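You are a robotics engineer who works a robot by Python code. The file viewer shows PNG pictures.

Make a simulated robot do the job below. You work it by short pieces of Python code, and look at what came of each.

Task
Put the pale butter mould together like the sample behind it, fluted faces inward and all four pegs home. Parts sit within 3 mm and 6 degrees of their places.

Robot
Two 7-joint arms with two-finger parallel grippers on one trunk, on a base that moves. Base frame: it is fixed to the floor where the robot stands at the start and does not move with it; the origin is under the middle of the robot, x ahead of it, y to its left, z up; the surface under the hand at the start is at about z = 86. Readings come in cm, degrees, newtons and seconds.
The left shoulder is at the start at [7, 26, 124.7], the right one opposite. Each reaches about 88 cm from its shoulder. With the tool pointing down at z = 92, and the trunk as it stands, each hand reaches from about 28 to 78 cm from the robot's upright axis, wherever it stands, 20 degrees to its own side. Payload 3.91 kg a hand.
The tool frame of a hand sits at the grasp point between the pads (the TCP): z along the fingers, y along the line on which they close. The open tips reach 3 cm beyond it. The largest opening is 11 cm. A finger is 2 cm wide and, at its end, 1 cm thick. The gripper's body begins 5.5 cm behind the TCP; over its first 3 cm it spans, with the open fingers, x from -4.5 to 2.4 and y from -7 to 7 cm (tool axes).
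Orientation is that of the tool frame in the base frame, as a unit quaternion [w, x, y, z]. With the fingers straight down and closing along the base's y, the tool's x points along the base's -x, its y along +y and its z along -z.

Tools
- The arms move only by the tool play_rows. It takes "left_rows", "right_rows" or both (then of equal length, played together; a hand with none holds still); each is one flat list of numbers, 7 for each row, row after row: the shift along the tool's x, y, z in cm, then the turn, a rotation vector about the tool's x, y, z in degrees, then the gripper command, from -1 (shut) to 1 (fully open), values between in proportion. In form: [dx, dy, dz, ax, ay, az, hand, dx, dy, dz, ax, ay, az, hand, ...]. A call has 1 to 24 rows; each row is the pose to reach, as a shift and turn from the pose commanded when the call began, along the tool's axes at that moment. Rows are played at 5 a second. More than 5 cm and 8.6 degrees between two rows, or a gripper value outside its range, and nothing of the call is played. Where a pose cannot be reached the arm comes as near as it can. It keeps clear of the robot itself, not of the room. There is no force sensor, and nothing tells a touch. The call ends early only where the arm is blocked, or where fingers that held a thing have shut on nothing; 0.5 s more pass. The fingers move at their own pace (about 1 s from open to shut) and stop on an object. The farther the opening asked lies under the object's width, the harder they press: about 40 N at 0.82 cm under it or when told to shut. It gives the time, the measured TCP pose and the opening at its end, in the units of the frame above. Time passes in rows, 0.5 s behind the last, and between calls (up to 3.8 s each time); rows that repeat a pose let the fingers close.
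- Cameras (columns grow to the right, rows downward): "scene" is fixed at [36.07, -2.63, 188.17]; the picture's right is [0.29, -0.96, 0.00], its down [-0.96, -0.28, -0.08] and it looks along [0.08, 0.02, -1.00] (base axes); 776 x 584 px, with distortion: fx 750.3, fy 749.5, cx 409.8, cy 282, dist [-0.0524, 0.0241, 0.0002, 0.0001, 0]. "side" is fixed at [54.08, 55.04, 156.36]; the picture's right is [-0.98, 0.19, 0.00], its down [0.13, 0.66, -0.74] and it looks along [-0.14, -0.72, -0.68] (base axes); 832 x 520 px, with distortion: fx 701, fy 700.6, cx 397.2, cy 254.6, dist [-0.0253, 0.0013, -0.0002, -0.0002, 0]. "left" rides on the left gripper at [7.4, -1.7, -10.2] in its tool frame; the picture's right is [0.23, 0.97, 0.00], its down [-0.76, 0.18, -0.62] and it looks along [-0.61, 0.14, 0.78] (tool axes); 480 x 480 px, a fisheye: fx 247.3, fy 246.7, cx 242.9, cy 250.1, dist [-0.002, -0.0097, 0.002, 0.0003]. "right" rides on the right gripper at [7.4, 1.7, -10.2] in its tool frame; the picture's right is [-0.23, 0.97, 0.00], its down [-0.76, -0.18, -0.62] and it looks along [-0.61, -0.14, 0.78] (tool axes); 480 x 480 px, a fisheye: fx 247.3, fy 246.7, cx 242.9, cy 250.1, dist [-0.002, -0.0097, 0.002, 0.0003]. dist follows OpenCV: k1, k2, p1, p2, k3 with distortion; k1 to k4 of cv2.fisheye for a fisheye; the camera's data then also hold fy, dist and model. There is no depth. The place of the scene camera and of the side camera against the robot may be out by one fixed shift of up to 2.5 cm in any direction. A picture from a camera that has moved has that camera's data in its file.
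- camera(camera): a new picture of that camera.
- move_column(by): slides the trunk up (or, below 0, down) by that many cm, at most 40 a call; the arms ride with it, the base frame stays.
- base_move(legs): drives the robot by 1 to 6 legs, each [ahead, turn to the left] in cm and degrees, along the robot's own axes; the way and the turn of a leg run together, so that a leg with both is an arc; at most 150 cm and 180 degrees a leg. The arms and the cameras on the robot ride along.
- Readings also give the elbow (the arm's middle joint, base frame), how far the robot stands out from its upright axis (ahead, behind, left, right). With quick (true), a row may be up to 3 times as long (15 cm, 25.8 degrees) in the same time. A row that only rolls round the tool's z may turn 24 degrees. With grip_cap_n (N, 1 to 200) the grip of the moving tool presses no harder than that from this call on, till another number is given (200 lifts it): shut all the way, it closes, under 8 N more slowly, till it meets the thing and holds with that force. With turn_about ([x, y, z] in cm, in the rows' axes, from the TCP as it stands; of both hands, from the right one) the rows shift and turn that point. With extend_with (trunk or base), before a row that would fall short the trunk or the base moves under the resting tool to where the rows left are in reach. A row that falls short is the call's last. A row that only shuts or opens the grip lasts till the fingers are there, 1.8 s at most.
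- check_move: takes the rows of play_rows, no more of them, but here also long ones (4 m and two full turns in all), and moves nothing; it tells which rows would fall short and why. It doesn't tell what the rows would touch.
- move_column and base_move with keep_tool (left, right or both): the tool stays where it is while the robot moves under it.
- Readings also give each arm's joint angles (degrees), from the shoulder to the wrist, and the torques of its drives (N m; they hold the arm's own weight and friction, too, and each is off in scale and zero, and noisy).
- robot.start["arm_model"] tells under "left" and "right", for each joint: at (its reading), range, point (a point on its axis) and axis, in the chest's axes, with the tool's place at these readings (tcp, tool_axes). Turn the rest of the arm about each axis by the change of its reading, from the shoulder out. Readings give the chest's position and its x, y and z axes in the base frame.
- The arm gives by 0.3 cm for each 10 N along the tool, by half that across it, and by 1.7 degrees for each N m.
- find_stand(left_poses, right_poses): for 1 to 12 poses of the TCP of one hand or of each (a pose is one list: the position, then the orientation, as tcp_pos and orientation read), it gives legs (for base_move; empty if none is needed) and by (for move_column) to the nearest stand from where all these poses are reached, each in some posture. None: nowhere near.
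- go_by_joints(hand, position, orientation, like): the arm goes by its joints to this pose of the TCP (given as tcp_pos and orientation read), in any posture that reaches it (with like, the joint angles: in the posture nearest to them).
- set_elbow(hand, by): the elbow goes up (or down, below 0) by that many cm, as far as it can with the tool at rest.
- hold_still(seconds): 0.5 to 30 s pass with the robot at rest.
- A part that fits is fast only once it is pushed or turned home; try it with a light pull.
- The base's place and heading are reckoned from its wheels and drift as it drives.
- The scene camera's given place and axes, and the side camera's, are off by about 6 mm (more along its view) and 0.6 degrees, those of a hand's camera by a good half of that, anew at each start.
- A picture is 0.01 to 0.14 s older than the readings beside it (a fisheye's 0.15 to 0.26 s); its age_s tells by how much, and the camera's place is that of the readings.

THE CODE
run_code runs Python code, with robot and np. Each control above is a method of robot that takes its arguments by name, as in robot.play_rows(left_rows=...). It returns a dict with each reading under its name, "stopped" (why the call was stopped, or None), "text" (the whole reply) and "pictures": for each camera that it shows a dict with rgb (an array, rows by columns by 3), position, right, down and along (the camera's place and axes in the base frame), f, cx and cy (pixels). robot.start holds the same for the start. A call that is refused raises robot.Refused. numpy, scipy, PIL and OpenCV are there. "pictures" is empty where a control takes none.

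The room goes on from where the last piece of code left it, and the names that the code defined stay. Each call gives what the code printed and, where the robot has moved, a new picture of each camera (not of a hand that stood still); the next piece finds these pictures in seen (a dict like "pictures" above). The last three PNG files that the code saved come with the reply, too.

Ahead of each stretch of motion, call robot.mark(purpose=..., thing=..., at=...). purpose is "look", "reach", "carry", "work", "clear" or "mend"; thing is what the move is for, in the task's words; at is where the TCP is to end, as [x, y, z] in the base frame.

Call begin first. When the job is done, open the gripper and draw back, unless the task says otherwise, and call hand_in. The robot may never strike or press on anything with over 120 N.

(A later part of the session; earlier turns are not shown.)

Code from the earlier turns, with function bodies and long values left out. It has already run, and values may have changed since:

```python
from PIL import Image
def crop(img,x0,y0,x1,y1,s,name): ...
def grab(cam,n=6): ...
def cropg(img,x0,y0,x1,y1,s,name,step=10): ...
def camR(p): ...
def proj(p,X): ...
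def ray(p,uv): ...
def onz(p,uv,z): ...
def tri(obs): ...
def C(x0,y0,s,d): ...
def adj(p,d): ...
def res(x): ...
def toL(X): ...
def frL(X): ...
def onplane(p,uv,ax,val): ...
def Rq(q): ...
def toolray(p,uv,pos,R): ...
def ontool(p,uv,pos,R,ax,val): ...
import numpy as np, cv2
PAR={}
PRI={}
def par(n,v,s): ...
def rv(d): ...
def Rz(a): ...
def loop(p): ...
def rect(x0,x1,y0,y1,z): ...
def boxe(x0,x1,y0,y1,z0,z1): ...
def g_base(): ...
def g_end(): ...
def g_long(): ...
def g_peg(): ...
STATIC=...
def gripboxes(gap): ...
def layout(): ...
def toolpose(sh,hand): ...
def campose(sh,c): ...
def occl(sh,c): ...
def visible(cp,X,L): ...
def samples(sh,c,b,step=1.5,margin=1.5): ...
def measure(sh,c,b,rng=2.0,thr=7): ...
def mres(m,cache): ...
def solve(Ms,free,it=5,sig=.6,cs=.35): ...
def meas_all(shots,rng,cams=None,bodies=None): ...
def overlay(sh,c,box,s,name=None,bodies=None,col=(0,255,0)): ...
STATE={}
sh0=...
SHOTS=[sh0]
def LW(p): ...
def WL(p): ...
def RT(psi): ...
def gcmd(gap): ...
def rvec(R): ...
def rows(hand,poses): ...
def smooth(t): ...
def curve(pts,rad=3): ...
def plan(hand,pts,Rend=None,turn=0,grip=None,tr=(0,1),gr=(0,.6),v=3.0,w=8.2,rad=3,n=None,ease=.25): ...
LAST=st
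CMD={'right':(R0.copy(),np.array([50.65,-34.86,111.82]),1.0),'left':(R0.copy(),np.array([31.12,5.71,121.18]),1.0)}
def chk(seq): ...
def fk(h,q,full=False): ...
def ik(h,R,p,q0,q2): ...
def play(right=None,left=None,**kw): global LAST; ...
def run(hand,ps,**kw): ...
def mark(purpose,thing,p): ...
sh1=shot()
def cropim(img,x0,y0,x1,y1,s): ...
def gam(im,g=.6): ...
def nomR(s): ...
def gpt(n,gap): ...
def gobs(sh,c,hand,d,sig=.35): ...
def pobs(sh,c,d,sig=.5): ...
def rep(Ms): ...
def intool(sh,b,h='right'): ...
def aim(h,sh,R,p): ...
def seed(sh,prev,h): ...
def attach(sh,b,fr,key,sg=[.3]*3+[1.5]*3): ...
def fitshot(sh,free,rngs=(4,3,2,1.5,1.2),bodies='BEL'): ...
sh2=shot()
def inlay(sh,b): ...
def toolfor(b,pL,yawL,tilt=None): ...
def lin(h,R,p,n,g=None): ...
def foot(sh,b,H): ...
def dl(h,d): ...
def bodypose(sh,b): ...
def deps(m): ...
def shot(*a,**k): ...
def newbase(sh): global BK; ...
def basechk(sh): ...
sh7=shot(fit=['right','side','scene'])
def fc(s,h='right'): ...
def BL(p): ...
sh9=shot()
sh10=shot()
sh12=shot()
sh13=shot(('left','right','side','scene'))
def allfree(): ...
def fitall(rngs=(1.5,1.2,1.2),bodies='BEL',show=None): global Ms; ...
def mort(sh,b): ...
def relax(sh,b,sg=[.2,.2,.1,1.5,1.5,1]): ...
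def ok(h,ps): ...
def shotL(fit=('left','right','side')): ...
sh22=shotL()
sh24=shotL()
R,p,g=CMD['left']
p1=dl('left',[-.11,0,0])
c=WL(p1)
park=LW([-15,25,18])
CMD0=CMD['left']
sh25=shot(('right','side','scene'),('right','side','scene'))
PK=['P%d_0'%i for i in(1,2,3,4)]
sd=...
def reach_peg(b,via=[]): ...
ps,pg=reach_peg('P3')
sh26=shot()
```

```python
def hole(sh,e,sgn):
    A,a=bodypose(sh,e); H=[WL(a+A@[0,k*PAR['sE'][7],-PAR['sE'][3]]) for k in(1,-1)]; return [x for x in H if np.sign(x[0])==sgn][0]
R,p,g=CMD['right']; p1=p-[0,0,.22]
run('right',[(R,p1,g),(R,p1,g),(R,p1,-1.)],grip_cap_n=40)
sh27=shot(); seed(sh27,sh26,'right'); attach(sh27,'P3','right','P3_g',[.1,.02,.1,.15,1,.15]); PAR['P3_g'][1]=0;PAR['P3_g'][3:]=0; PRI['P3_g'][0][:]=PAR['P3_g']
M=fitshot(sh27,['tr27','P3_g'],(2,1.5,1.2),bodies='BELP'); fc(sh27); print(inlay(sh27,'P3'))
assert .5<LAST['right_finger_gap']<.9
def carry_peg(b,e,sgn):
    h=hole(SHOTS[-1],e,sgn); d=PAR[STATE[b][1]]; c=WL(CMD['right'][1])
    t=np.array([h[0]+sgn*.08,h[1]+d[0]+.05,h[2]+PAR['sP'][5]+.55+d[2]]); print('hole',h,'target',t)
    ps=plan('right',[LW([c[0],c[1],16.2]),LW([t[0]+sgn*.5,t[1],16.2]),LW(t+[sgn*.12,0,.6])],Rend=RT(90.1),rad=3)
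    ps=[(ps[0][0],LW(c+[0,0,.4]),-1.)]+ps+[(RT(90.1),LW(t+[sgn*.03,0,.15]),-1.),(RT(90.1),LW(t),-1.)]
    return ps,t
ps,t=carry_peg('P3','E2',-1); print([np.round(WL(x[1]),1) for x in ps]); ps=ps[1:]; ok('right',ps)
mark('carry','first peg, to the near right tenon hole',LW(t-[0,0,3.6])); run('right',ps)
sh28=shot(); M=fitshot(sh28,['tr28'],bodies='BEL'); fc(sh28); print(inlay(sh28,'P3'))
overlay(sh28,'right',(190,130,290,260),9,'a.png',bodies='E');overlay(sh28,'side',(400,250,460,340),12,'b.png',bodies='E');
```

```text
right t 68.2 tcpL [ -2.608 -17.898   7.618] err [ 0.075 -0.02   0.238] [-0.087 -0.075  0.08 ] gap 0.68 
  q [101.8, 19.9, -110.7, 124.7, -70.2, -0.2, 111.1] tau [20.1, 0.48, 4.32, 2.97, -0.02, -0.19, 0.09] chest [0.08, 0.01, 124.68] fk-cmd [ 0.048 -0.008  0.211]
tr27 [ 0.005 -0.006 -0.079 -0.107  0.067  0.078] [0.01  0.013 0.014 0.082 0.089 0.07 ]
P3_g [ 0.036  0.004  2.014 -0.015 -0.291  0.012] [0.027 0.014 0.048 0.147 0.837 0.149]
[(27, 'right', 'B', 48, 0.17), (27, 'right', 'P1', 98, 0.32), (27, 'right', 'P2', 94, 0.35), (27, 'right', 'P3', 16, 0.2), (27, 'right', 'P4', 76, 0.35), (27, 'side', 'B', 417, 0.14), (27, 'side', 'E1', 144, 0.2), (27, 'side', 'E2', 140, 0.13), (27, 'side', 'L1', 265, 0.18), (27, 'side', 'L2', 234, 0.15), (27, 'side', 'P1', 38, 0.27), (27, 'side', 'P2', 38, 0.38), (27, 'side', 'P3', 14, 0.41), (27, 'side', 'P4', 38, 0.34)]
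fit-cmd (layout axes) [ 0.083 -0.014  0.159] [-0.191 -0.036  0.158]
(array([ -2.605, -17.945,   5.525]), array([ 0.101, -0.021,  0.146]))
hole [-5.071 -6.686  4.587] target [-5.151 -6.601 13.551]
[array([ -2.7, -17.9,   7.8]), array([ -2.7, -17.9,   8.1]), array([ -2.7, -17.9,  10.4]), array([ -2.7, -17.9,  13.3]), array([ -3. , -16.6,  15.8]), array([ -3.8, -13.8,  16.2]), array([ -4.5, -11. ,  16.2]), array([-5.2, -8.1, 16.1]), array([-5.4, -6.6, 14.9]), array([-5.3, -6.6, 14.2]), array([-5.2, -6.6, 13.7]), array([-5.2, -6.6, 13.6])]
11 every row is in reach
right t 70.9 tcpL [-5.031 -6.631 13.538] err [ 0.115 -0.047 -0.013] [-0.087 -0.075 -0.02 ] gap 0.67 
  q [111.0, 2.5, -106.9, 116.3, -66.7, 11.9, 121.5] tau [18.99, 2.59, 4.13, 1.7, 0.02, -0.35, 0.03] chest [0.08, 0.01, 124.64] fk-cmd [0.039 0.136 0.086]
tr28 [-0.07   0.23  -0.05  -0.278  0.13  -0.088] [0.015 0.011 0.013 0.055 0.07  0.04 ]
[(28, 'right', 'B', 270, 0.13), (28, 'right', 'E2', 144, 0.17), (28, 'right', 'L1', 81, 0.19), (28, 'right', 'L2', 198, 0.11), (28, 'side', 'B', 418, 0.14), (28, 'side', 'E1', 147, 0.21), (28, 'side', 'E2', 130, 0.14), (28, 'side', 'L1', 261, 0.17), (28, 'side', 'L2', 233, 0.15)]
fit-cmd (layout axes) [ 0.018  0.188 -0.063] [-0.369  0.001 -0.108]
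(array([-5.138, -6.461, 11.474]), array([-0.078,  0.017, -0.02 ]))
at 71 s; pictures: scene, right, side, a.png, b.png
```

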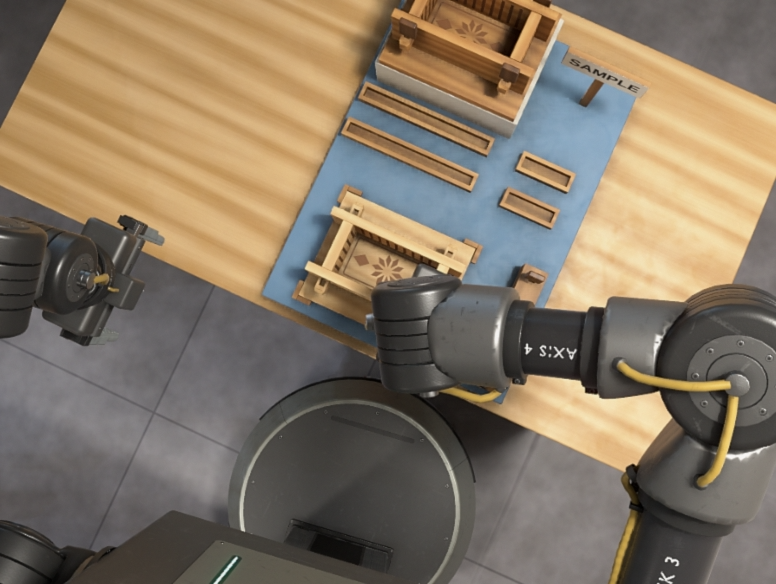

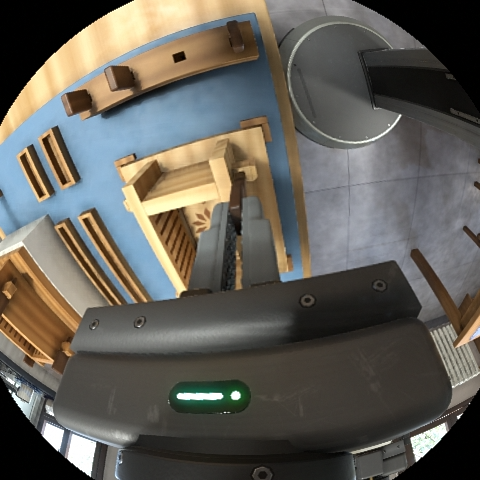

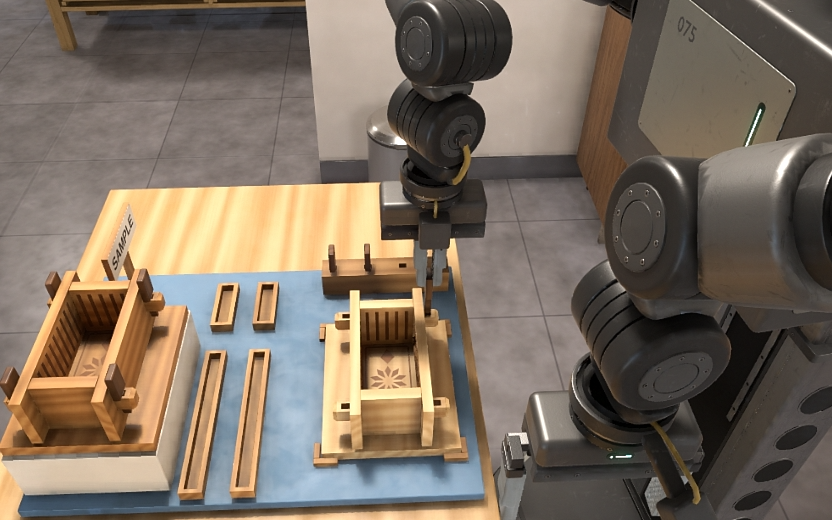

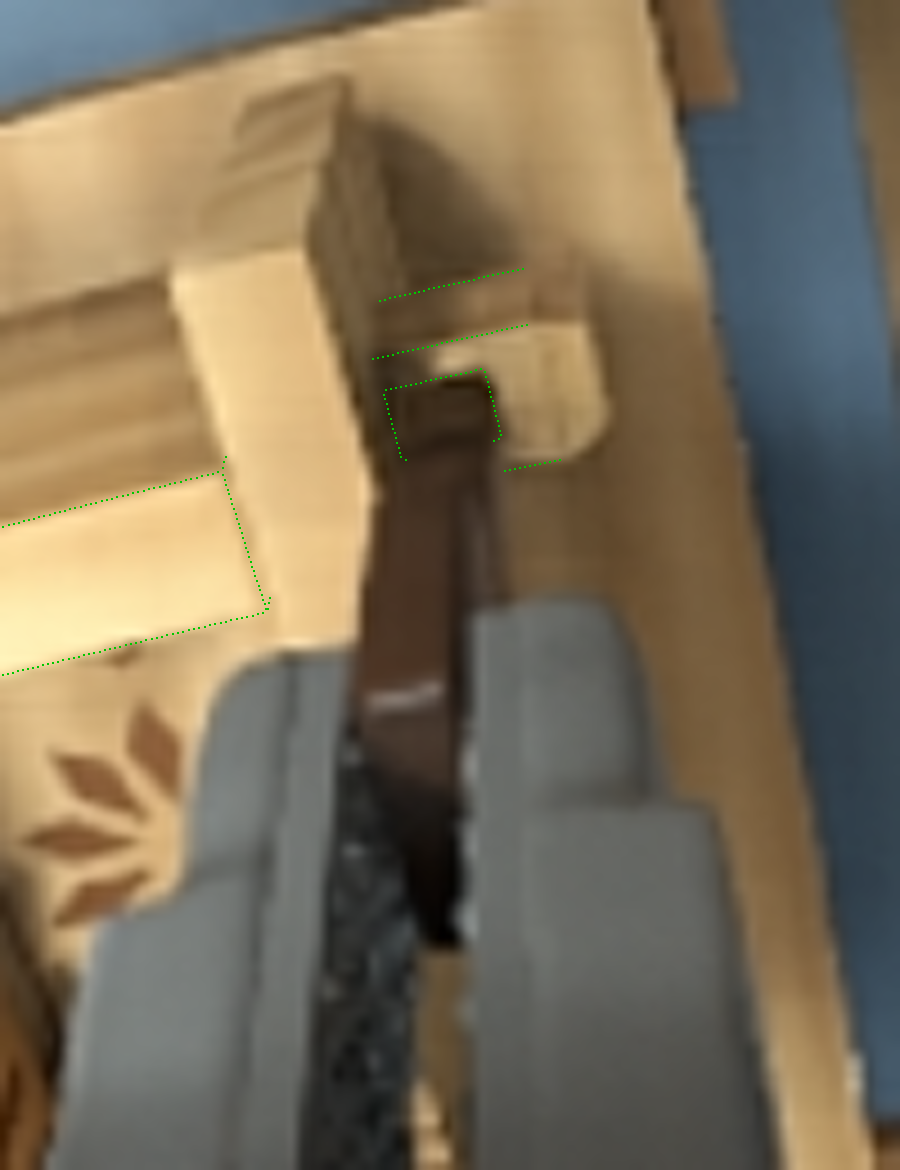

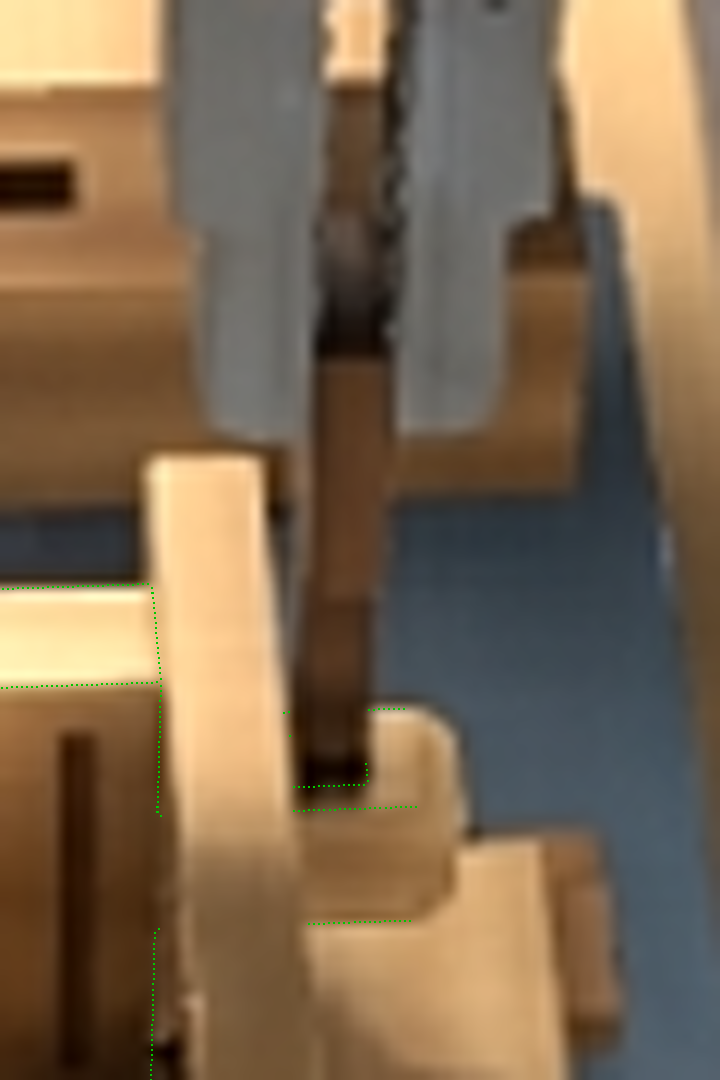

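```python
def pegview(sh,b,name='a.png',g=.55):
    R,o=bodypose(sh,b); ims=[]
    for c,s,hw,hh in(('right',12,25,45),('side',12,25,45)):
        u=proj(campose(sh,c),o+R@[0,0,-3.5])[0].round().astype(int); box=(u[0]-hw//2-2,u[1]-hh,u[0]+hw//2+4,u[1]+hh)
        for bod in([],['E',b]): ims.append(gam(overlay(sh,c,box,s,None,bod),g))
    Image.fromarray(np.hstack(ims)).save(name)
PAR['sP'][0]=.355; PRI['sP'][0][:]=PAR['sP']
pegview(sh28,'P3')
```

```text
at 71 s; pictures: a.png
```

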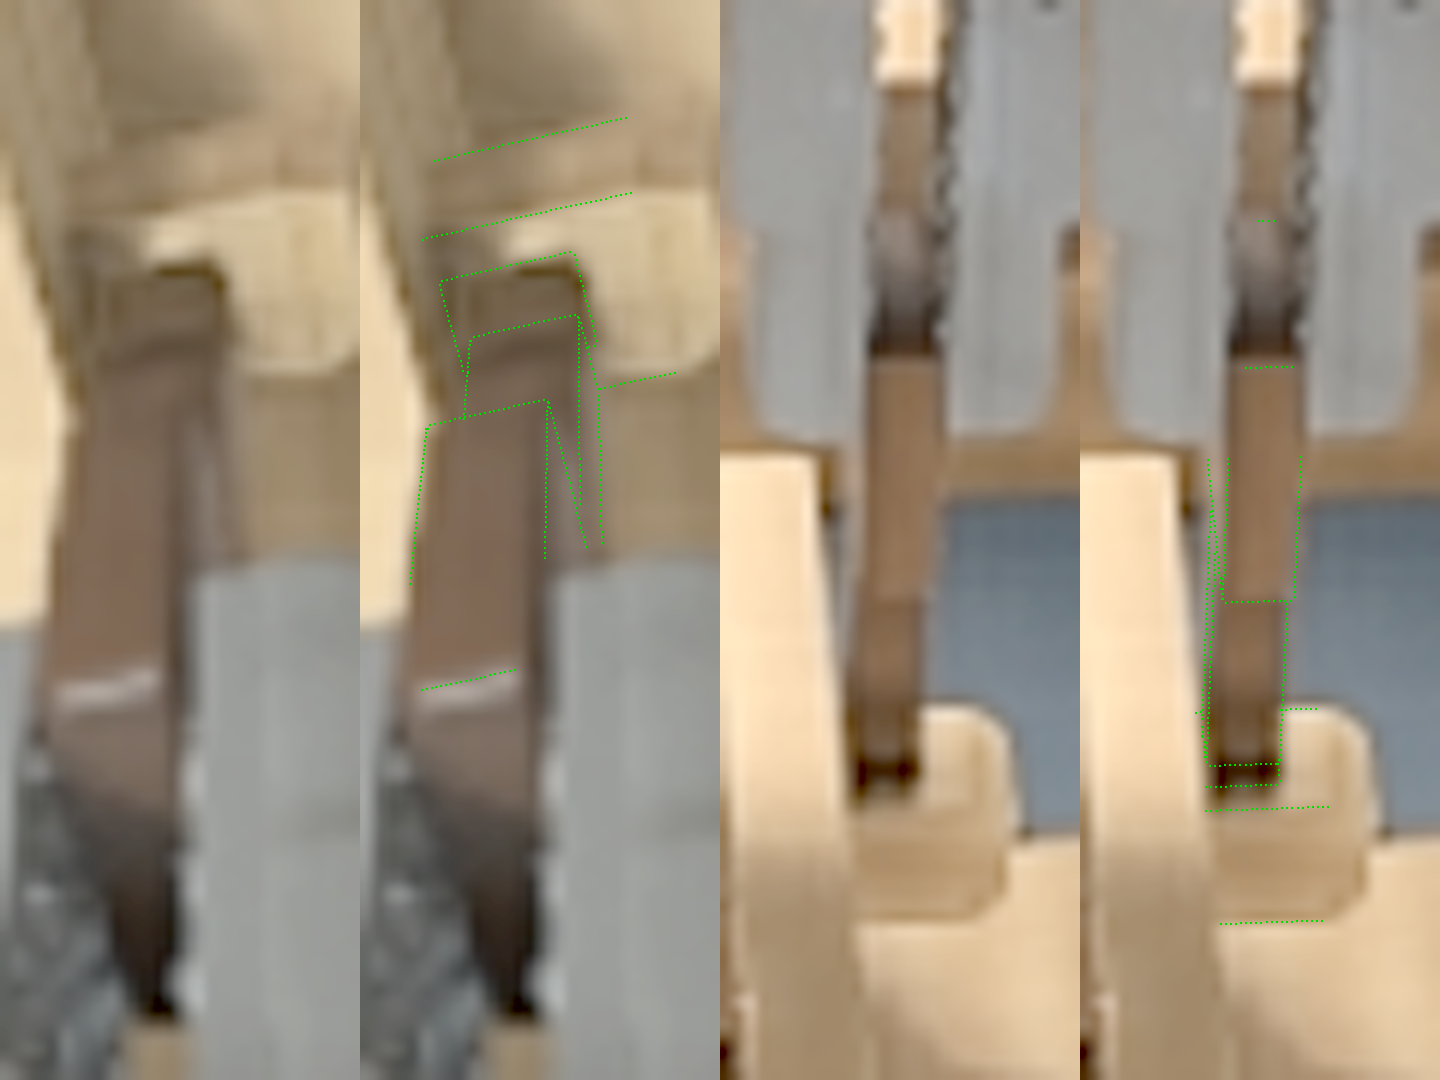

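```python
def pegrep(sh,b,e,sgn):
    tip=foot(sh,b,PAR['sP'][5]); h=hole(sh,e,sgn); A,o=toolpose(sh,'right')
    print(b,inlay(sh,b),'tip-hole',tip-h,'head gap',round(foot(sh,b,PAR['sP'][2])[2]-h[2],3),'fingertip z',round(WL(o+A@[0,0,3])[2],2)); return tip-h
PAR['P3_g'][4]=0
M=fitshot(sh28,['tr28',relax(sh28,'E2',[.04,.04,.02,.3,.2,.3])],(1.5,1.2),bodies='BEL'); d=pegrep(sh28,'P3','E2',-1)
R,p,g=CMD['right']
mv=np.array([-d[0]*.7,-d[1]+np.sign(d[1])*.06,-.3]); print(mv)
run('right',[(R,dl('right',mv*[1,1,.4]),g),(R,dl('right',mv),g)])
sh29=shot(); seed(sh29,sh28,'right'); M=fitshot(sh29,['tr29'],(3,2,1.5,1.2),bodies='BEL'); fc(sh29); d=pegrep(sh29,'P3','E2',-1); pegview(sh29,'P3')
```

```text
tr28 [-0.069  0.221 -0.055 -0.239  0.127 -0.077] [0.016 0.017 0.015 0.077 0.073 0.043]
E2_28 [-0.111 -6.681  6.565  0.184 -0.058  0.182] [0.018 0.008 0.01  0.191 0.129 0.101]
[(28, 'right', 'B', 270, 0.13), (28, 'right', 'E2', 145, 0.15), (28, 'right', 'L1', 80, 0.21), (28, 'right', 'L2', 198, 0.11), (28, 'side', 'B', 418, 0.14), (28, 'side', 'E1', 147, 0.21), (28, 'side', 'E2', 134, 0.12), (28, 'side', 'L1', 261, 0.17), (28, 'side', 'L2', 233, 0.15)]
P3 (array([-5.136, -6.469, 11.469]), array([-0.33 ,  0.019, -0.008])) tip-hole [-0.058  0.185  0.49 ] head gap 3.64 fingertip z 10.48
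[ 0.041 -0.125 -0.3  ]
right t 71.6 tcpL [-4.952 -6.69  13.228] err [ 0.162  0.012 -0.023] [-0.087 -0.075 -0.02 ] gap 0.67 
  q [110.6, 2.7, -107.2, 116.3, -66.7, 11.5, 121.2] tau [19.55, 2.99, 4.64, 1.93, 0.06, -0.28, 0.12] chest [0.08, 0.01, 124.64] fk-cmd [0.097 0.064 0.059]
tr29 [-0.05   0.118  0.092 -0.237  0.093 -0.088] [0.015 0.011 0.013 0.055 0.071 0.039]
[(29, 'right', 'B', 263, 0.13), (29, 'right', 'E2', 149, 0.16), (29, 'right', 'L1', 80, 0.2), (29, 'right', 'L2', 193, 0.1), (29, 'side', 'B', 417, 0.14), (29, 'side', 'E1', 145, 0.2), (29, 'side', 'E2', 137, 0.12), (29, 'side', 'L1', 261, 0.19), (29, 'side', 'L2', 233, 0.15)]
fit-cmd (layout axes) [0.092 0.145 0.069] [-0.323 -0.029 -0.107]
P3 (array([-5.021, -6.627, 11.307]), array([-0.323, -0.014, -0.019])) tip-hole [0.059 0.028 0.327] head gap 3.477 fingertip z 10.32
at 72 s; pictures: scene, right, side, a.png
```

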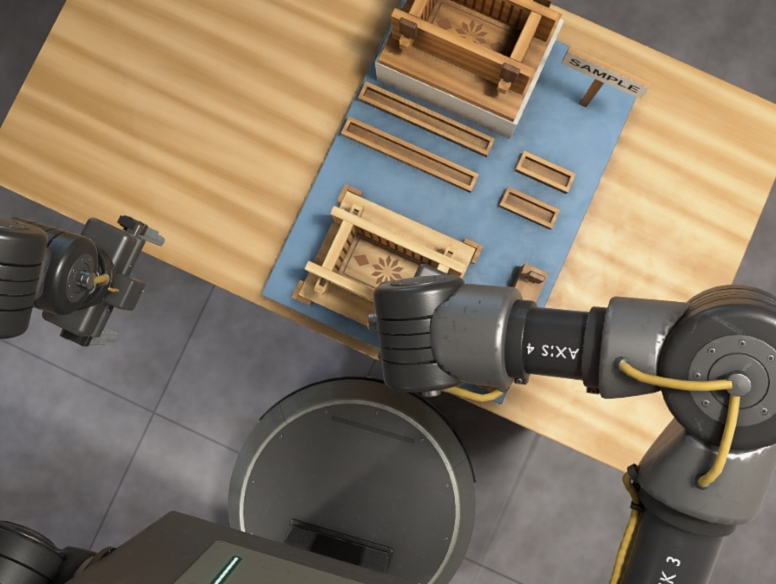

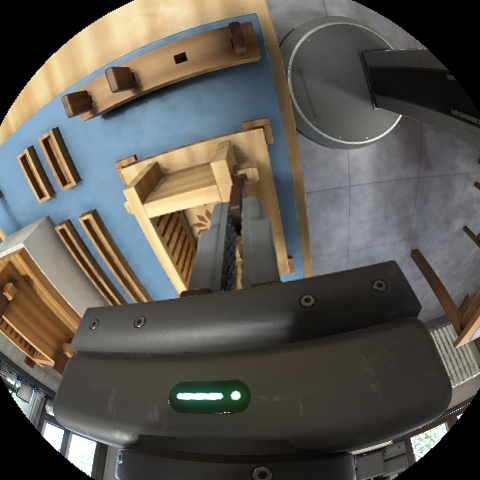

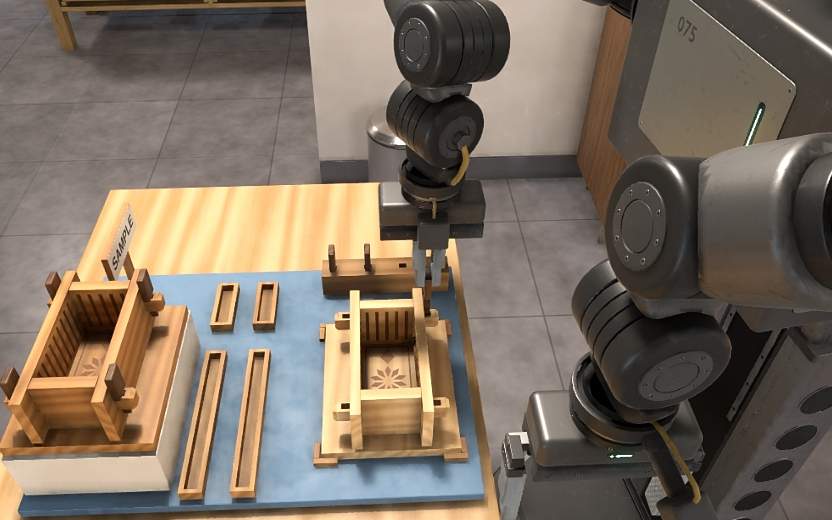

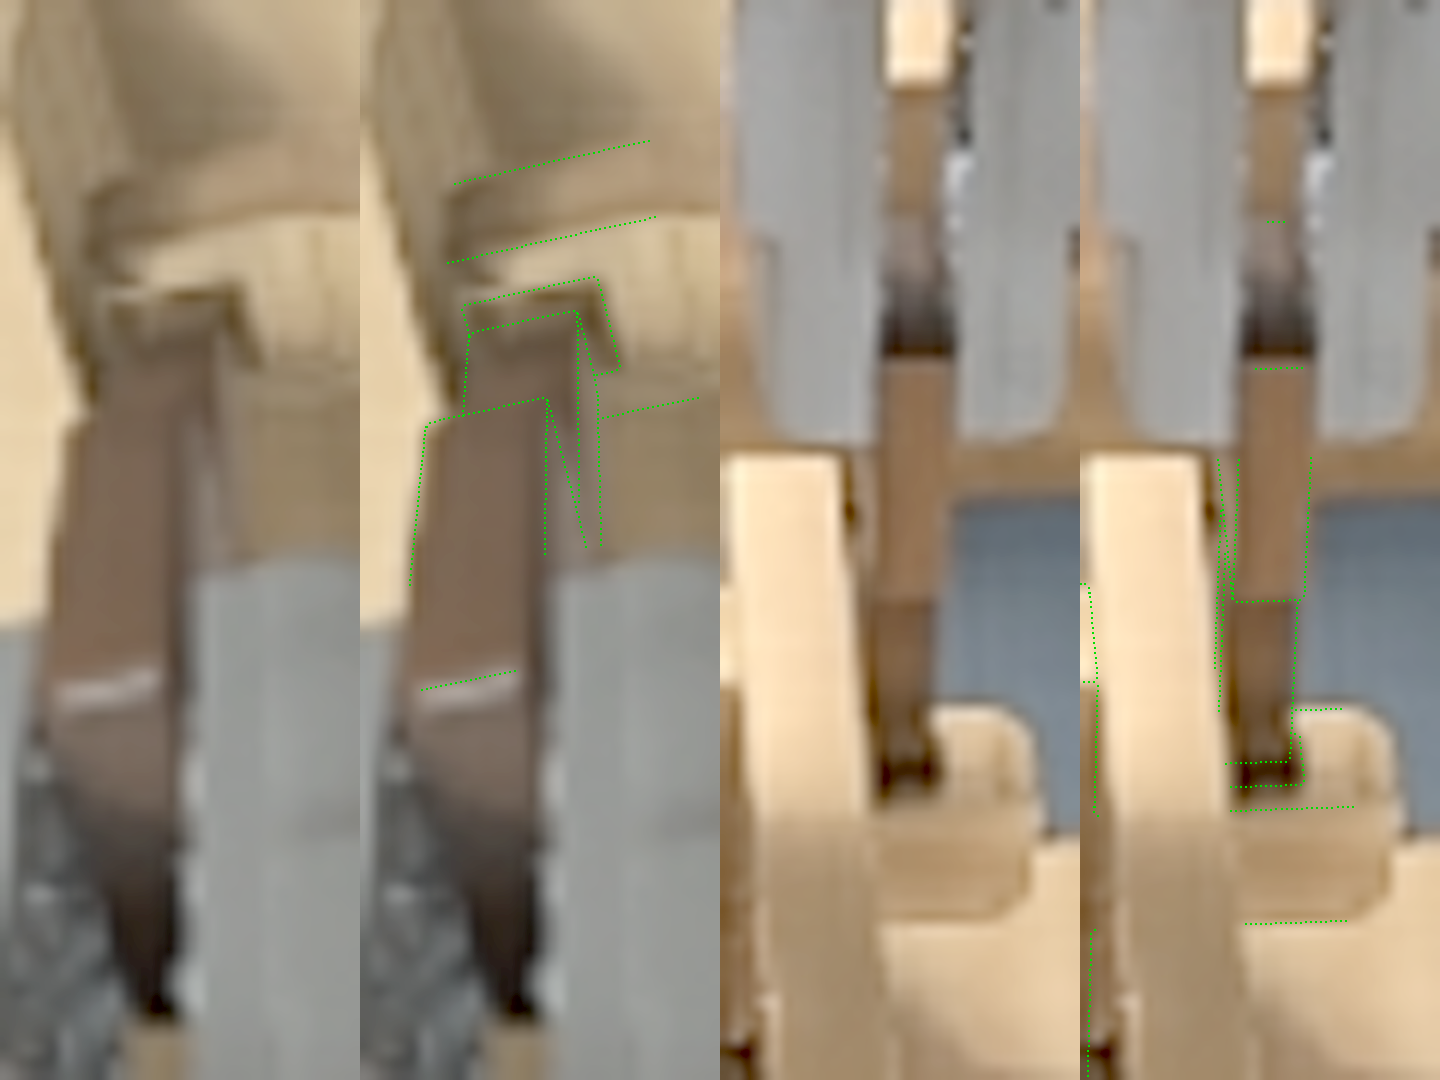

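```python
R,p,g=CMD['right']
mark('work','first peg, press it home in the near right tenon',p-[0,0,3.5])
run('right',[(R,dl('right',[-.035,0,-z]),g) for z in(.2,.5,.85,1.25,1.6)])
sh30=shot(); seed(sh30,sh29,'right'); M=fitshot(sh30,['tr30'],(3,2,1.5,1.2),bodies='BEL'); fc(sh30); d=pegrep(sh30,'P3','E2',-1); pegview(sh30,'P3')
```

```text
right t 72.9 tcpL [-5.053 -6.553 11.818] err [0.117 0.157 0.167] [-0.087 -0.075 -0.02 ] gap 0.67 
  q [108.8, 2.3, -108.2, 116.2, -66.4, 9.5, 121.2] tau [19.7, 2.37, 4.24, 2.19, 0.07, -0.27, 0.11] chest [0.09, 0.02, 124.64] fk-cmd [-0.023  0.053  0.157]
tr30 [-0.08  -0.052 -0.005 -0.232  0.091 -0.103] [0.014 0.01  0.012 0.055 0.07  0.039]
[(30, 'right', 'B', 253, 0.13), (30, 'right', 'E2', 147, 0.17), (30, 'right', 'L1', 79, 0.19), (30, 'right', 'L2', 195, 0.11), (30, 'side', 'B', 415, 0.14), (30, 'side', 'E1', 147, 0.2), (30, 'side', 'E2', 138, 0.12), (30, 'side', 'L1', 254, 0.2), (30, 'side', 'L2', 233, 0.15)]
fit-cmd (layout axes) [0.021 0.11  0.163] [-0.318 -0.031 -0.123]
P3 (array([-5.127, -6.663,  9.8  ]), array([-0.318, -0.015, -0.035])) tip-hole [-0.046 -0.007 -1.179] head gap 1.971 fingertip z 8.81
at 73 s; pictures: scene, right, side, a.png
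```

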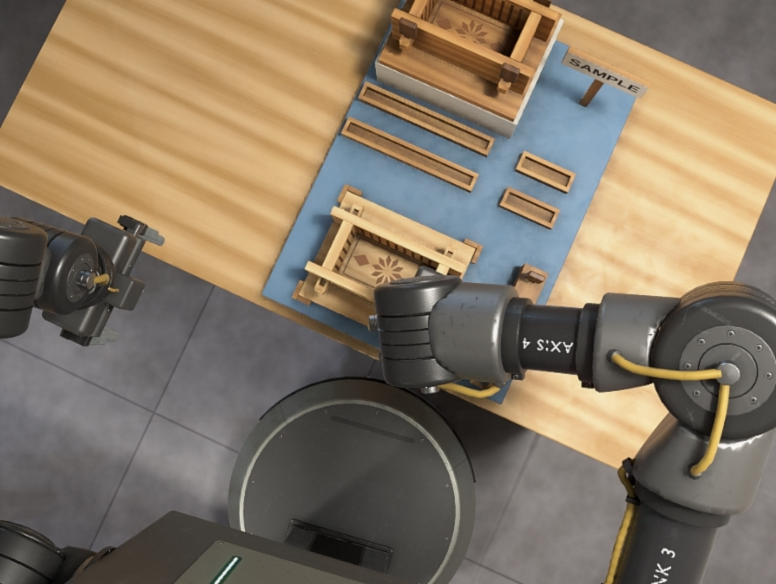

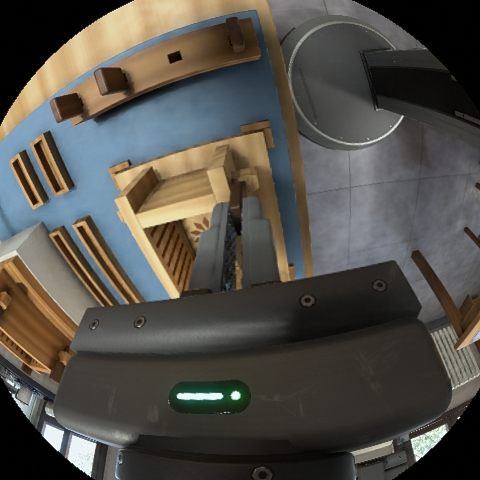

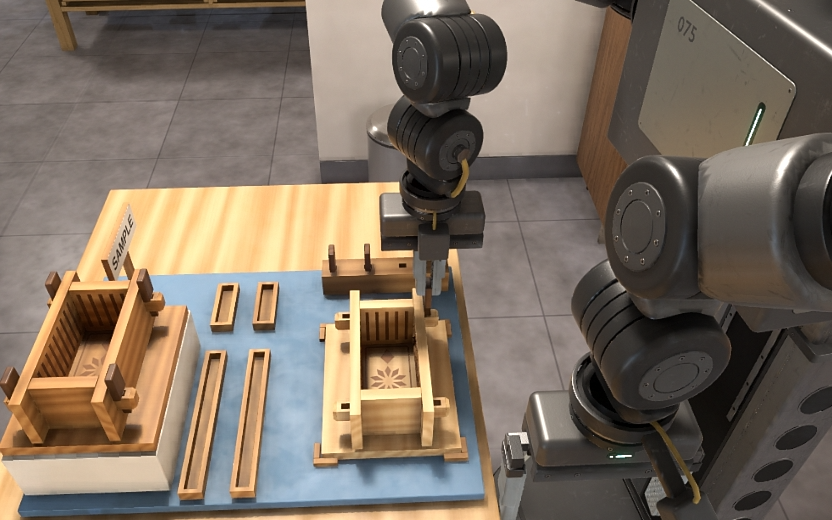

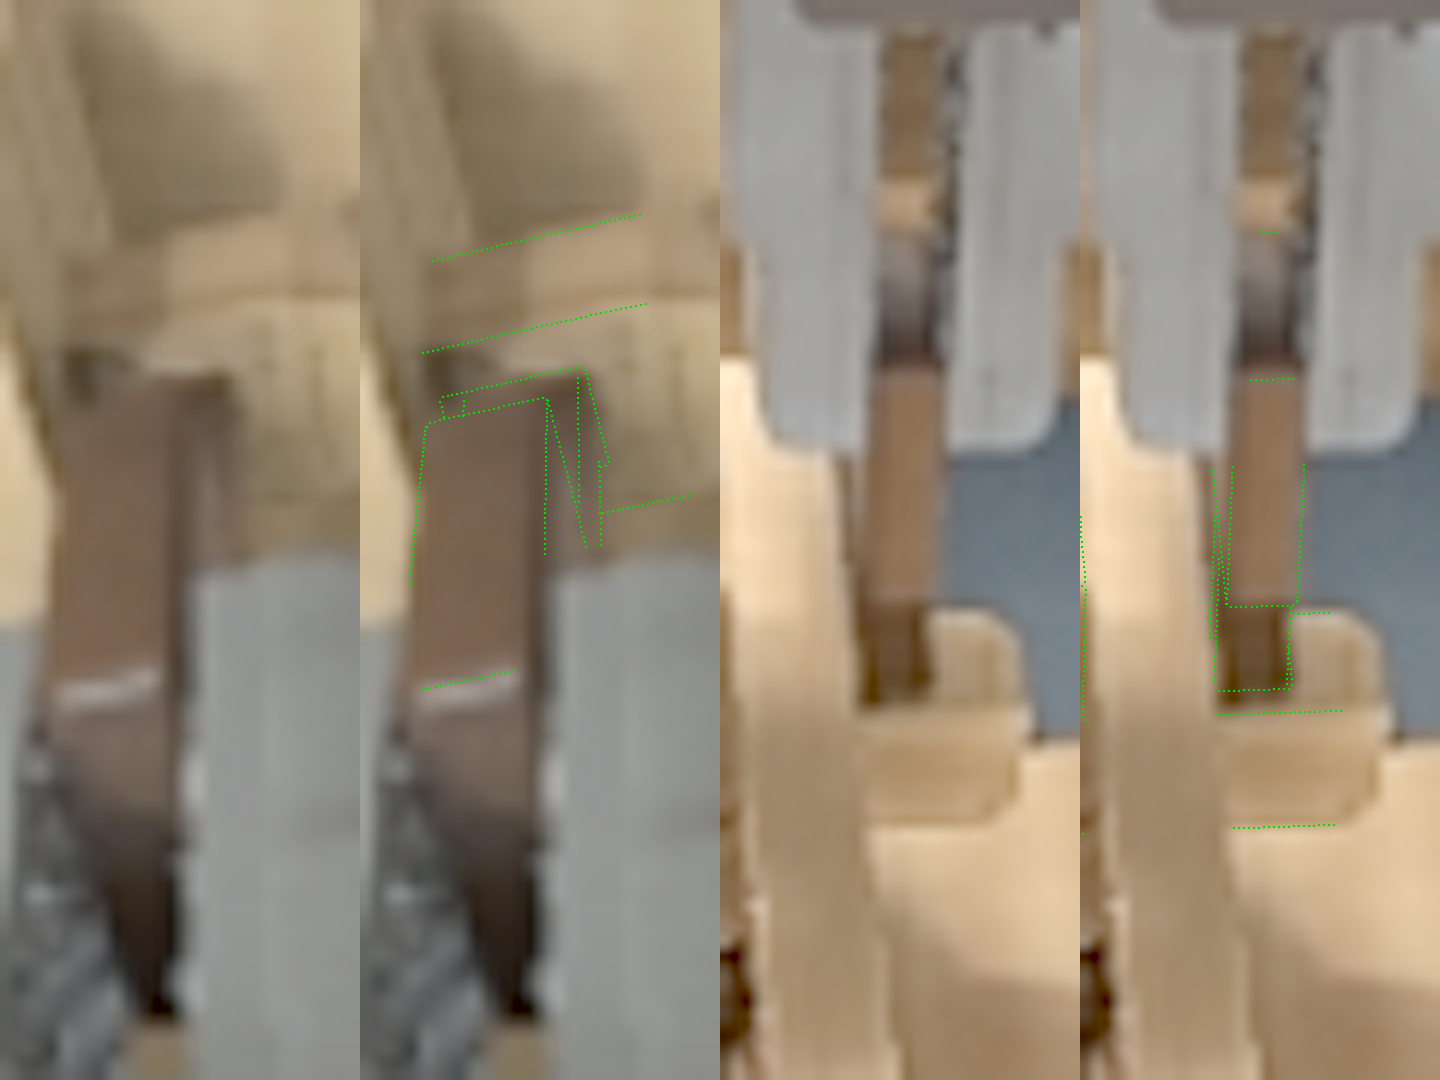

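```python
R,p,g=CMD['right']
run('right',[(R,dl('right',[.01,0,-z]),g) for z in(.4,.9,1.4,1.75,1.97,2.08)])
sh31=shot(); seed(sh31,sh30,'right'); M=fitshot(sh31,['tr31'],(4,3,2,1.5,1.2),bodies='BEL'); fc(sh31); d=pegrep(sh31,'P3','E2',-1); pegview(sh31,'P3')
```

```text
right t 74.3 tcpL [-5.162 -6.7    9.978] err [-0.023  0.029  0.407] [-0.012 -0.162 -0.02 ] gap 0.67 
  q [106.6, 1.9, -109.5, 115.6, -66.1, 6.8, 120.7] tau [18.23, 2.86, 3.41, 2.65, 0.09, -0.05, 0.1] chest [-0.03, -0.05, 124.7] fk-cmd [0.094 0.058 0.429]
tr31 [ 0.119  0.032 -0.108 -0.249  0.113 -0.092] [0.011 0.009 0.011 0.054 0.068 0.04 ]
[(31, 'right', 'B', 250, 0.13), (31, 'right', 'E2', 131, 0.16), (31, 'right', 'L1', 75, 0.23), (31, 'right', 'L2', 185, 0.09), (31, 'side', 'B', 419, 0.14), (31, 'side', 'E1', 148, 0.19), (31, 'side', 'E2', 134, 0.14), (31, 'side', 'L1', 239, 0.24), (31, 'side', 'L2', 231, 0.15)]
fit-cmd (layout axes) [0.086 0.074 0.299] [-0.251 -0.086 -0.112]
P3 (array([-5.05 , -6.696,  7.856]), array([-0.251, -0.071, -0.024])) tip-hole [ 0.037 -0.033 -3.123] head gap 0.027 fingertip z 6.87
at 74 s; pictures: scene, right, side, a.png
```

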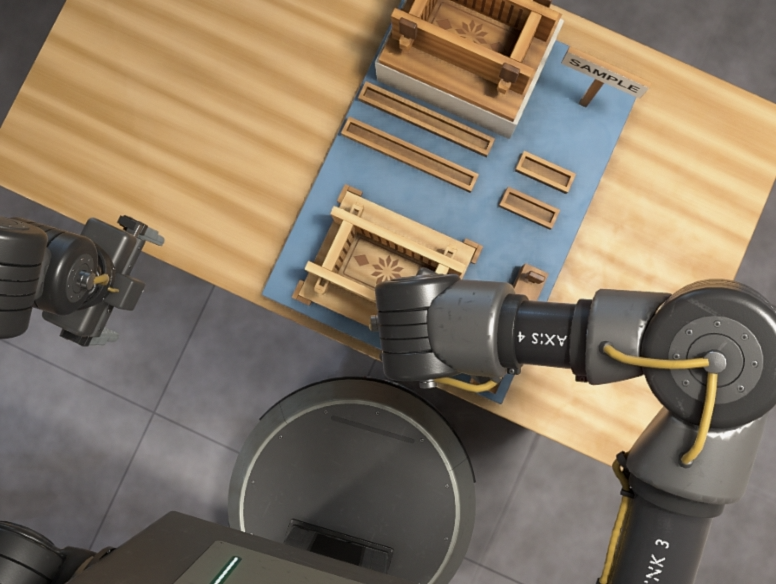

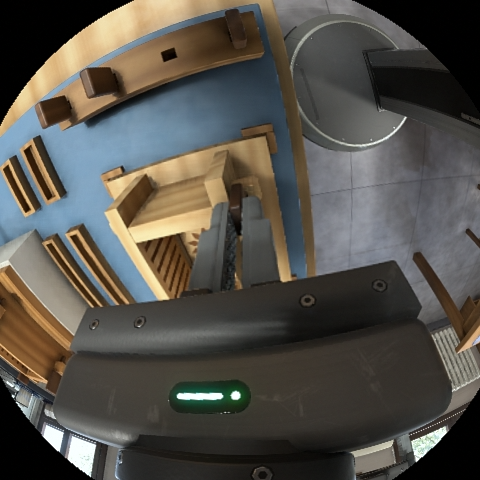

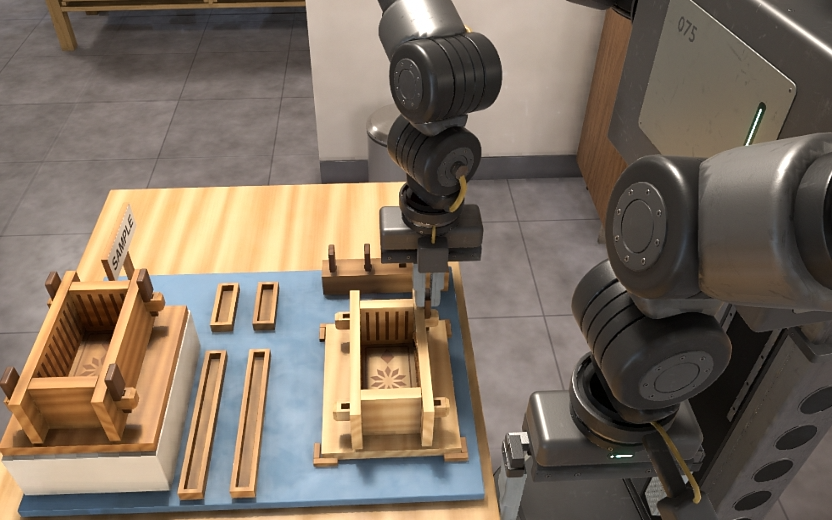

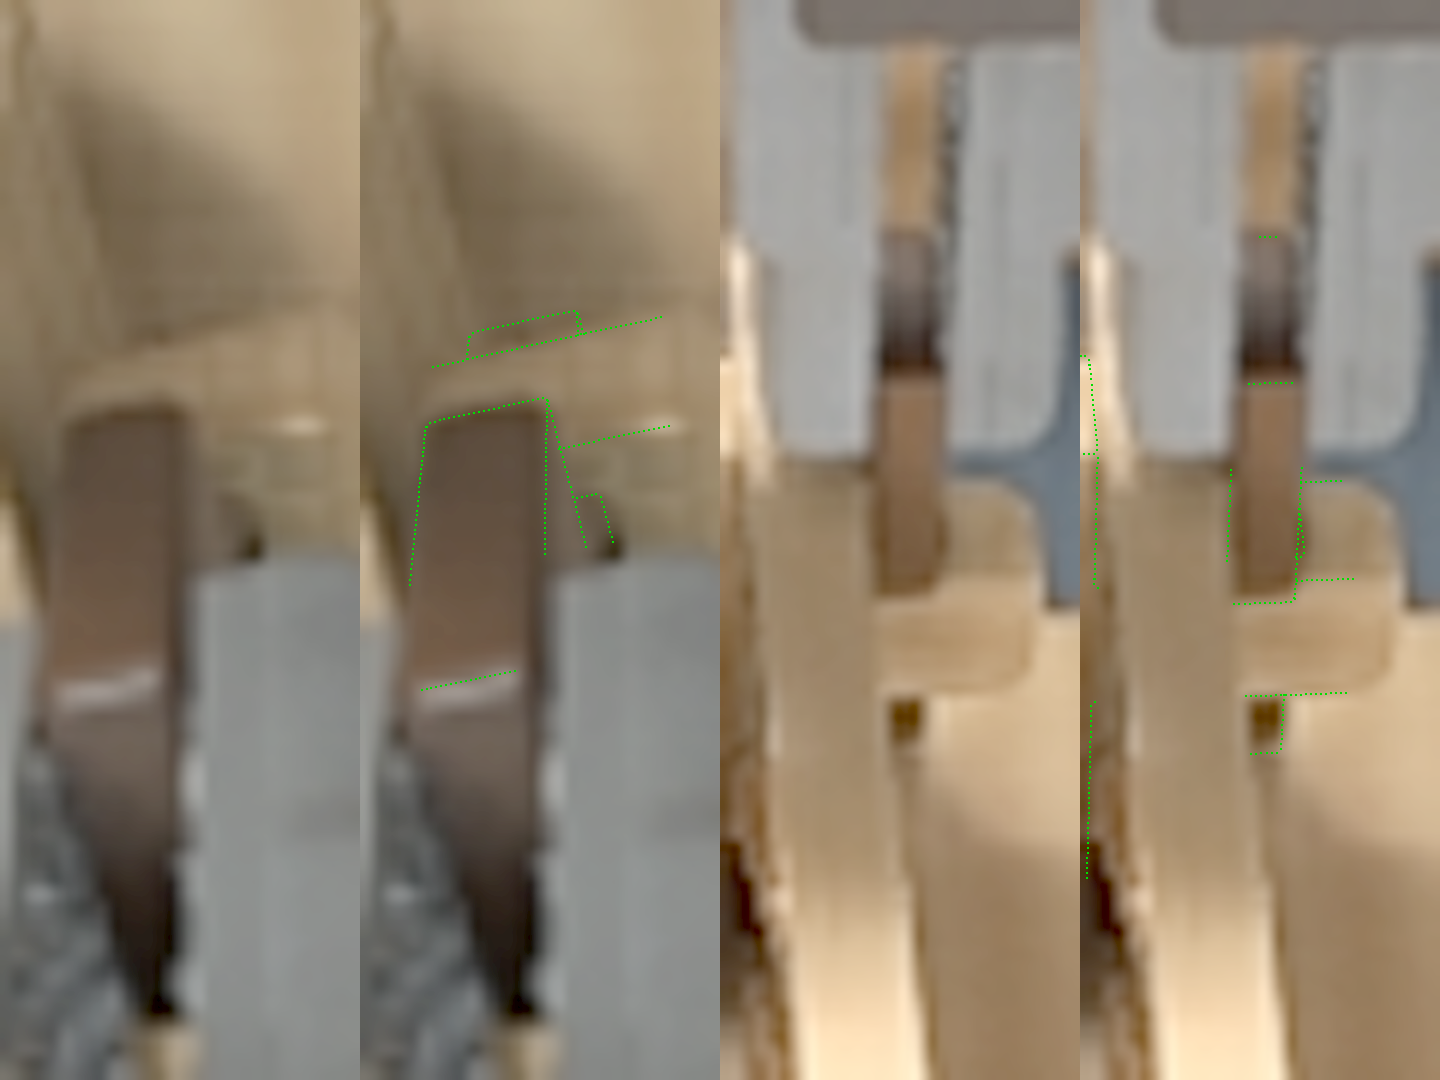

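```python
R,p,g=CMD['right']
run('right',[(R,dl('right',[0,0,-z]),g) for z in(.15,.28)])
sh32=shot(); PAR['tr32'][:3]=toolpose(sh31,'right')[1]-sh32['right'][1]; PAR['tr32'][3:]=PAR['tr31'][3:]
M=fitshot(sh32,['tr32',relax(sh32,'E2'),relax(sh32,'L1'),relax(sh32,'L2')],(3,2,1.5,1.2),bodies='BEL'); fc(sh32); d=pegrep(sh32,'P3','E2',-1); pegview(sh32,'P3')
```

```text
right t 74.9 tcpL [-5.115 -6.815  9.808] err [ 0.007 -0.091  0.517] [-0.012 -0.162 -0.02 ] gap 0.67 
  q [106.4, 1.9, -109.6, 115.5, -66.1, 6.8, 120.5] tau [15.81, 1.89, 2.11, 2.29, -0.2, -0.69, 0.14] chest [-0.04, 0.06, 124.6] fk-cmd [0.068 0.019 0.559]
tr32 [-0.001  0.164  0.044 -0.157 -0.034 -0.082] [0.02  0.019 0.024 0.124 0.106 0.051]
E2_32 [-0.154 -6.667  6.617  0.772 -1.245  0.241] [0.014 0.013 0.014 0.251 0.171 0.122]
L1_32 [-4.116  0.03   6.524  0.164 -1.077  0.259] [0.007 0.027 0.034 0.32  0.227 0.055]
L2_32 [ 3.67   0.076  6.65   0.094 -1.286  0.208] [0.006 0.013 0.022 0.16  0.101 0.044]
[(32, 'right', 'B', 252, 0.11), (32, 'right', 'E2', 140, 0.18), (32, 'right', 'L1', 62, 0.17), (32, 'right', 'L2', 179, 0.09), (32, 'side', 'B', 385, 0.14), (32, 'side', 'E1', 149, 0.2), (32, 'side', 'E2', 146, 0.1), (32, 'side', 'L1', 206, 0.17), (32, 'side', 'L2', 298, 0.17)]
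fit-cmd (layout axes) [-0.005  0.073  0.561] [-0.138 -0.218 -0.101]
P3 (array([-5.136, -6.693,  7.838]), array([-0.139, -0.203, -0.013])) tip-hole [-0.033 -0.048 -3.09 ] head gap 0.06 fingertip z 6.85
at 75 s; pictures: scene, side, a.png
```

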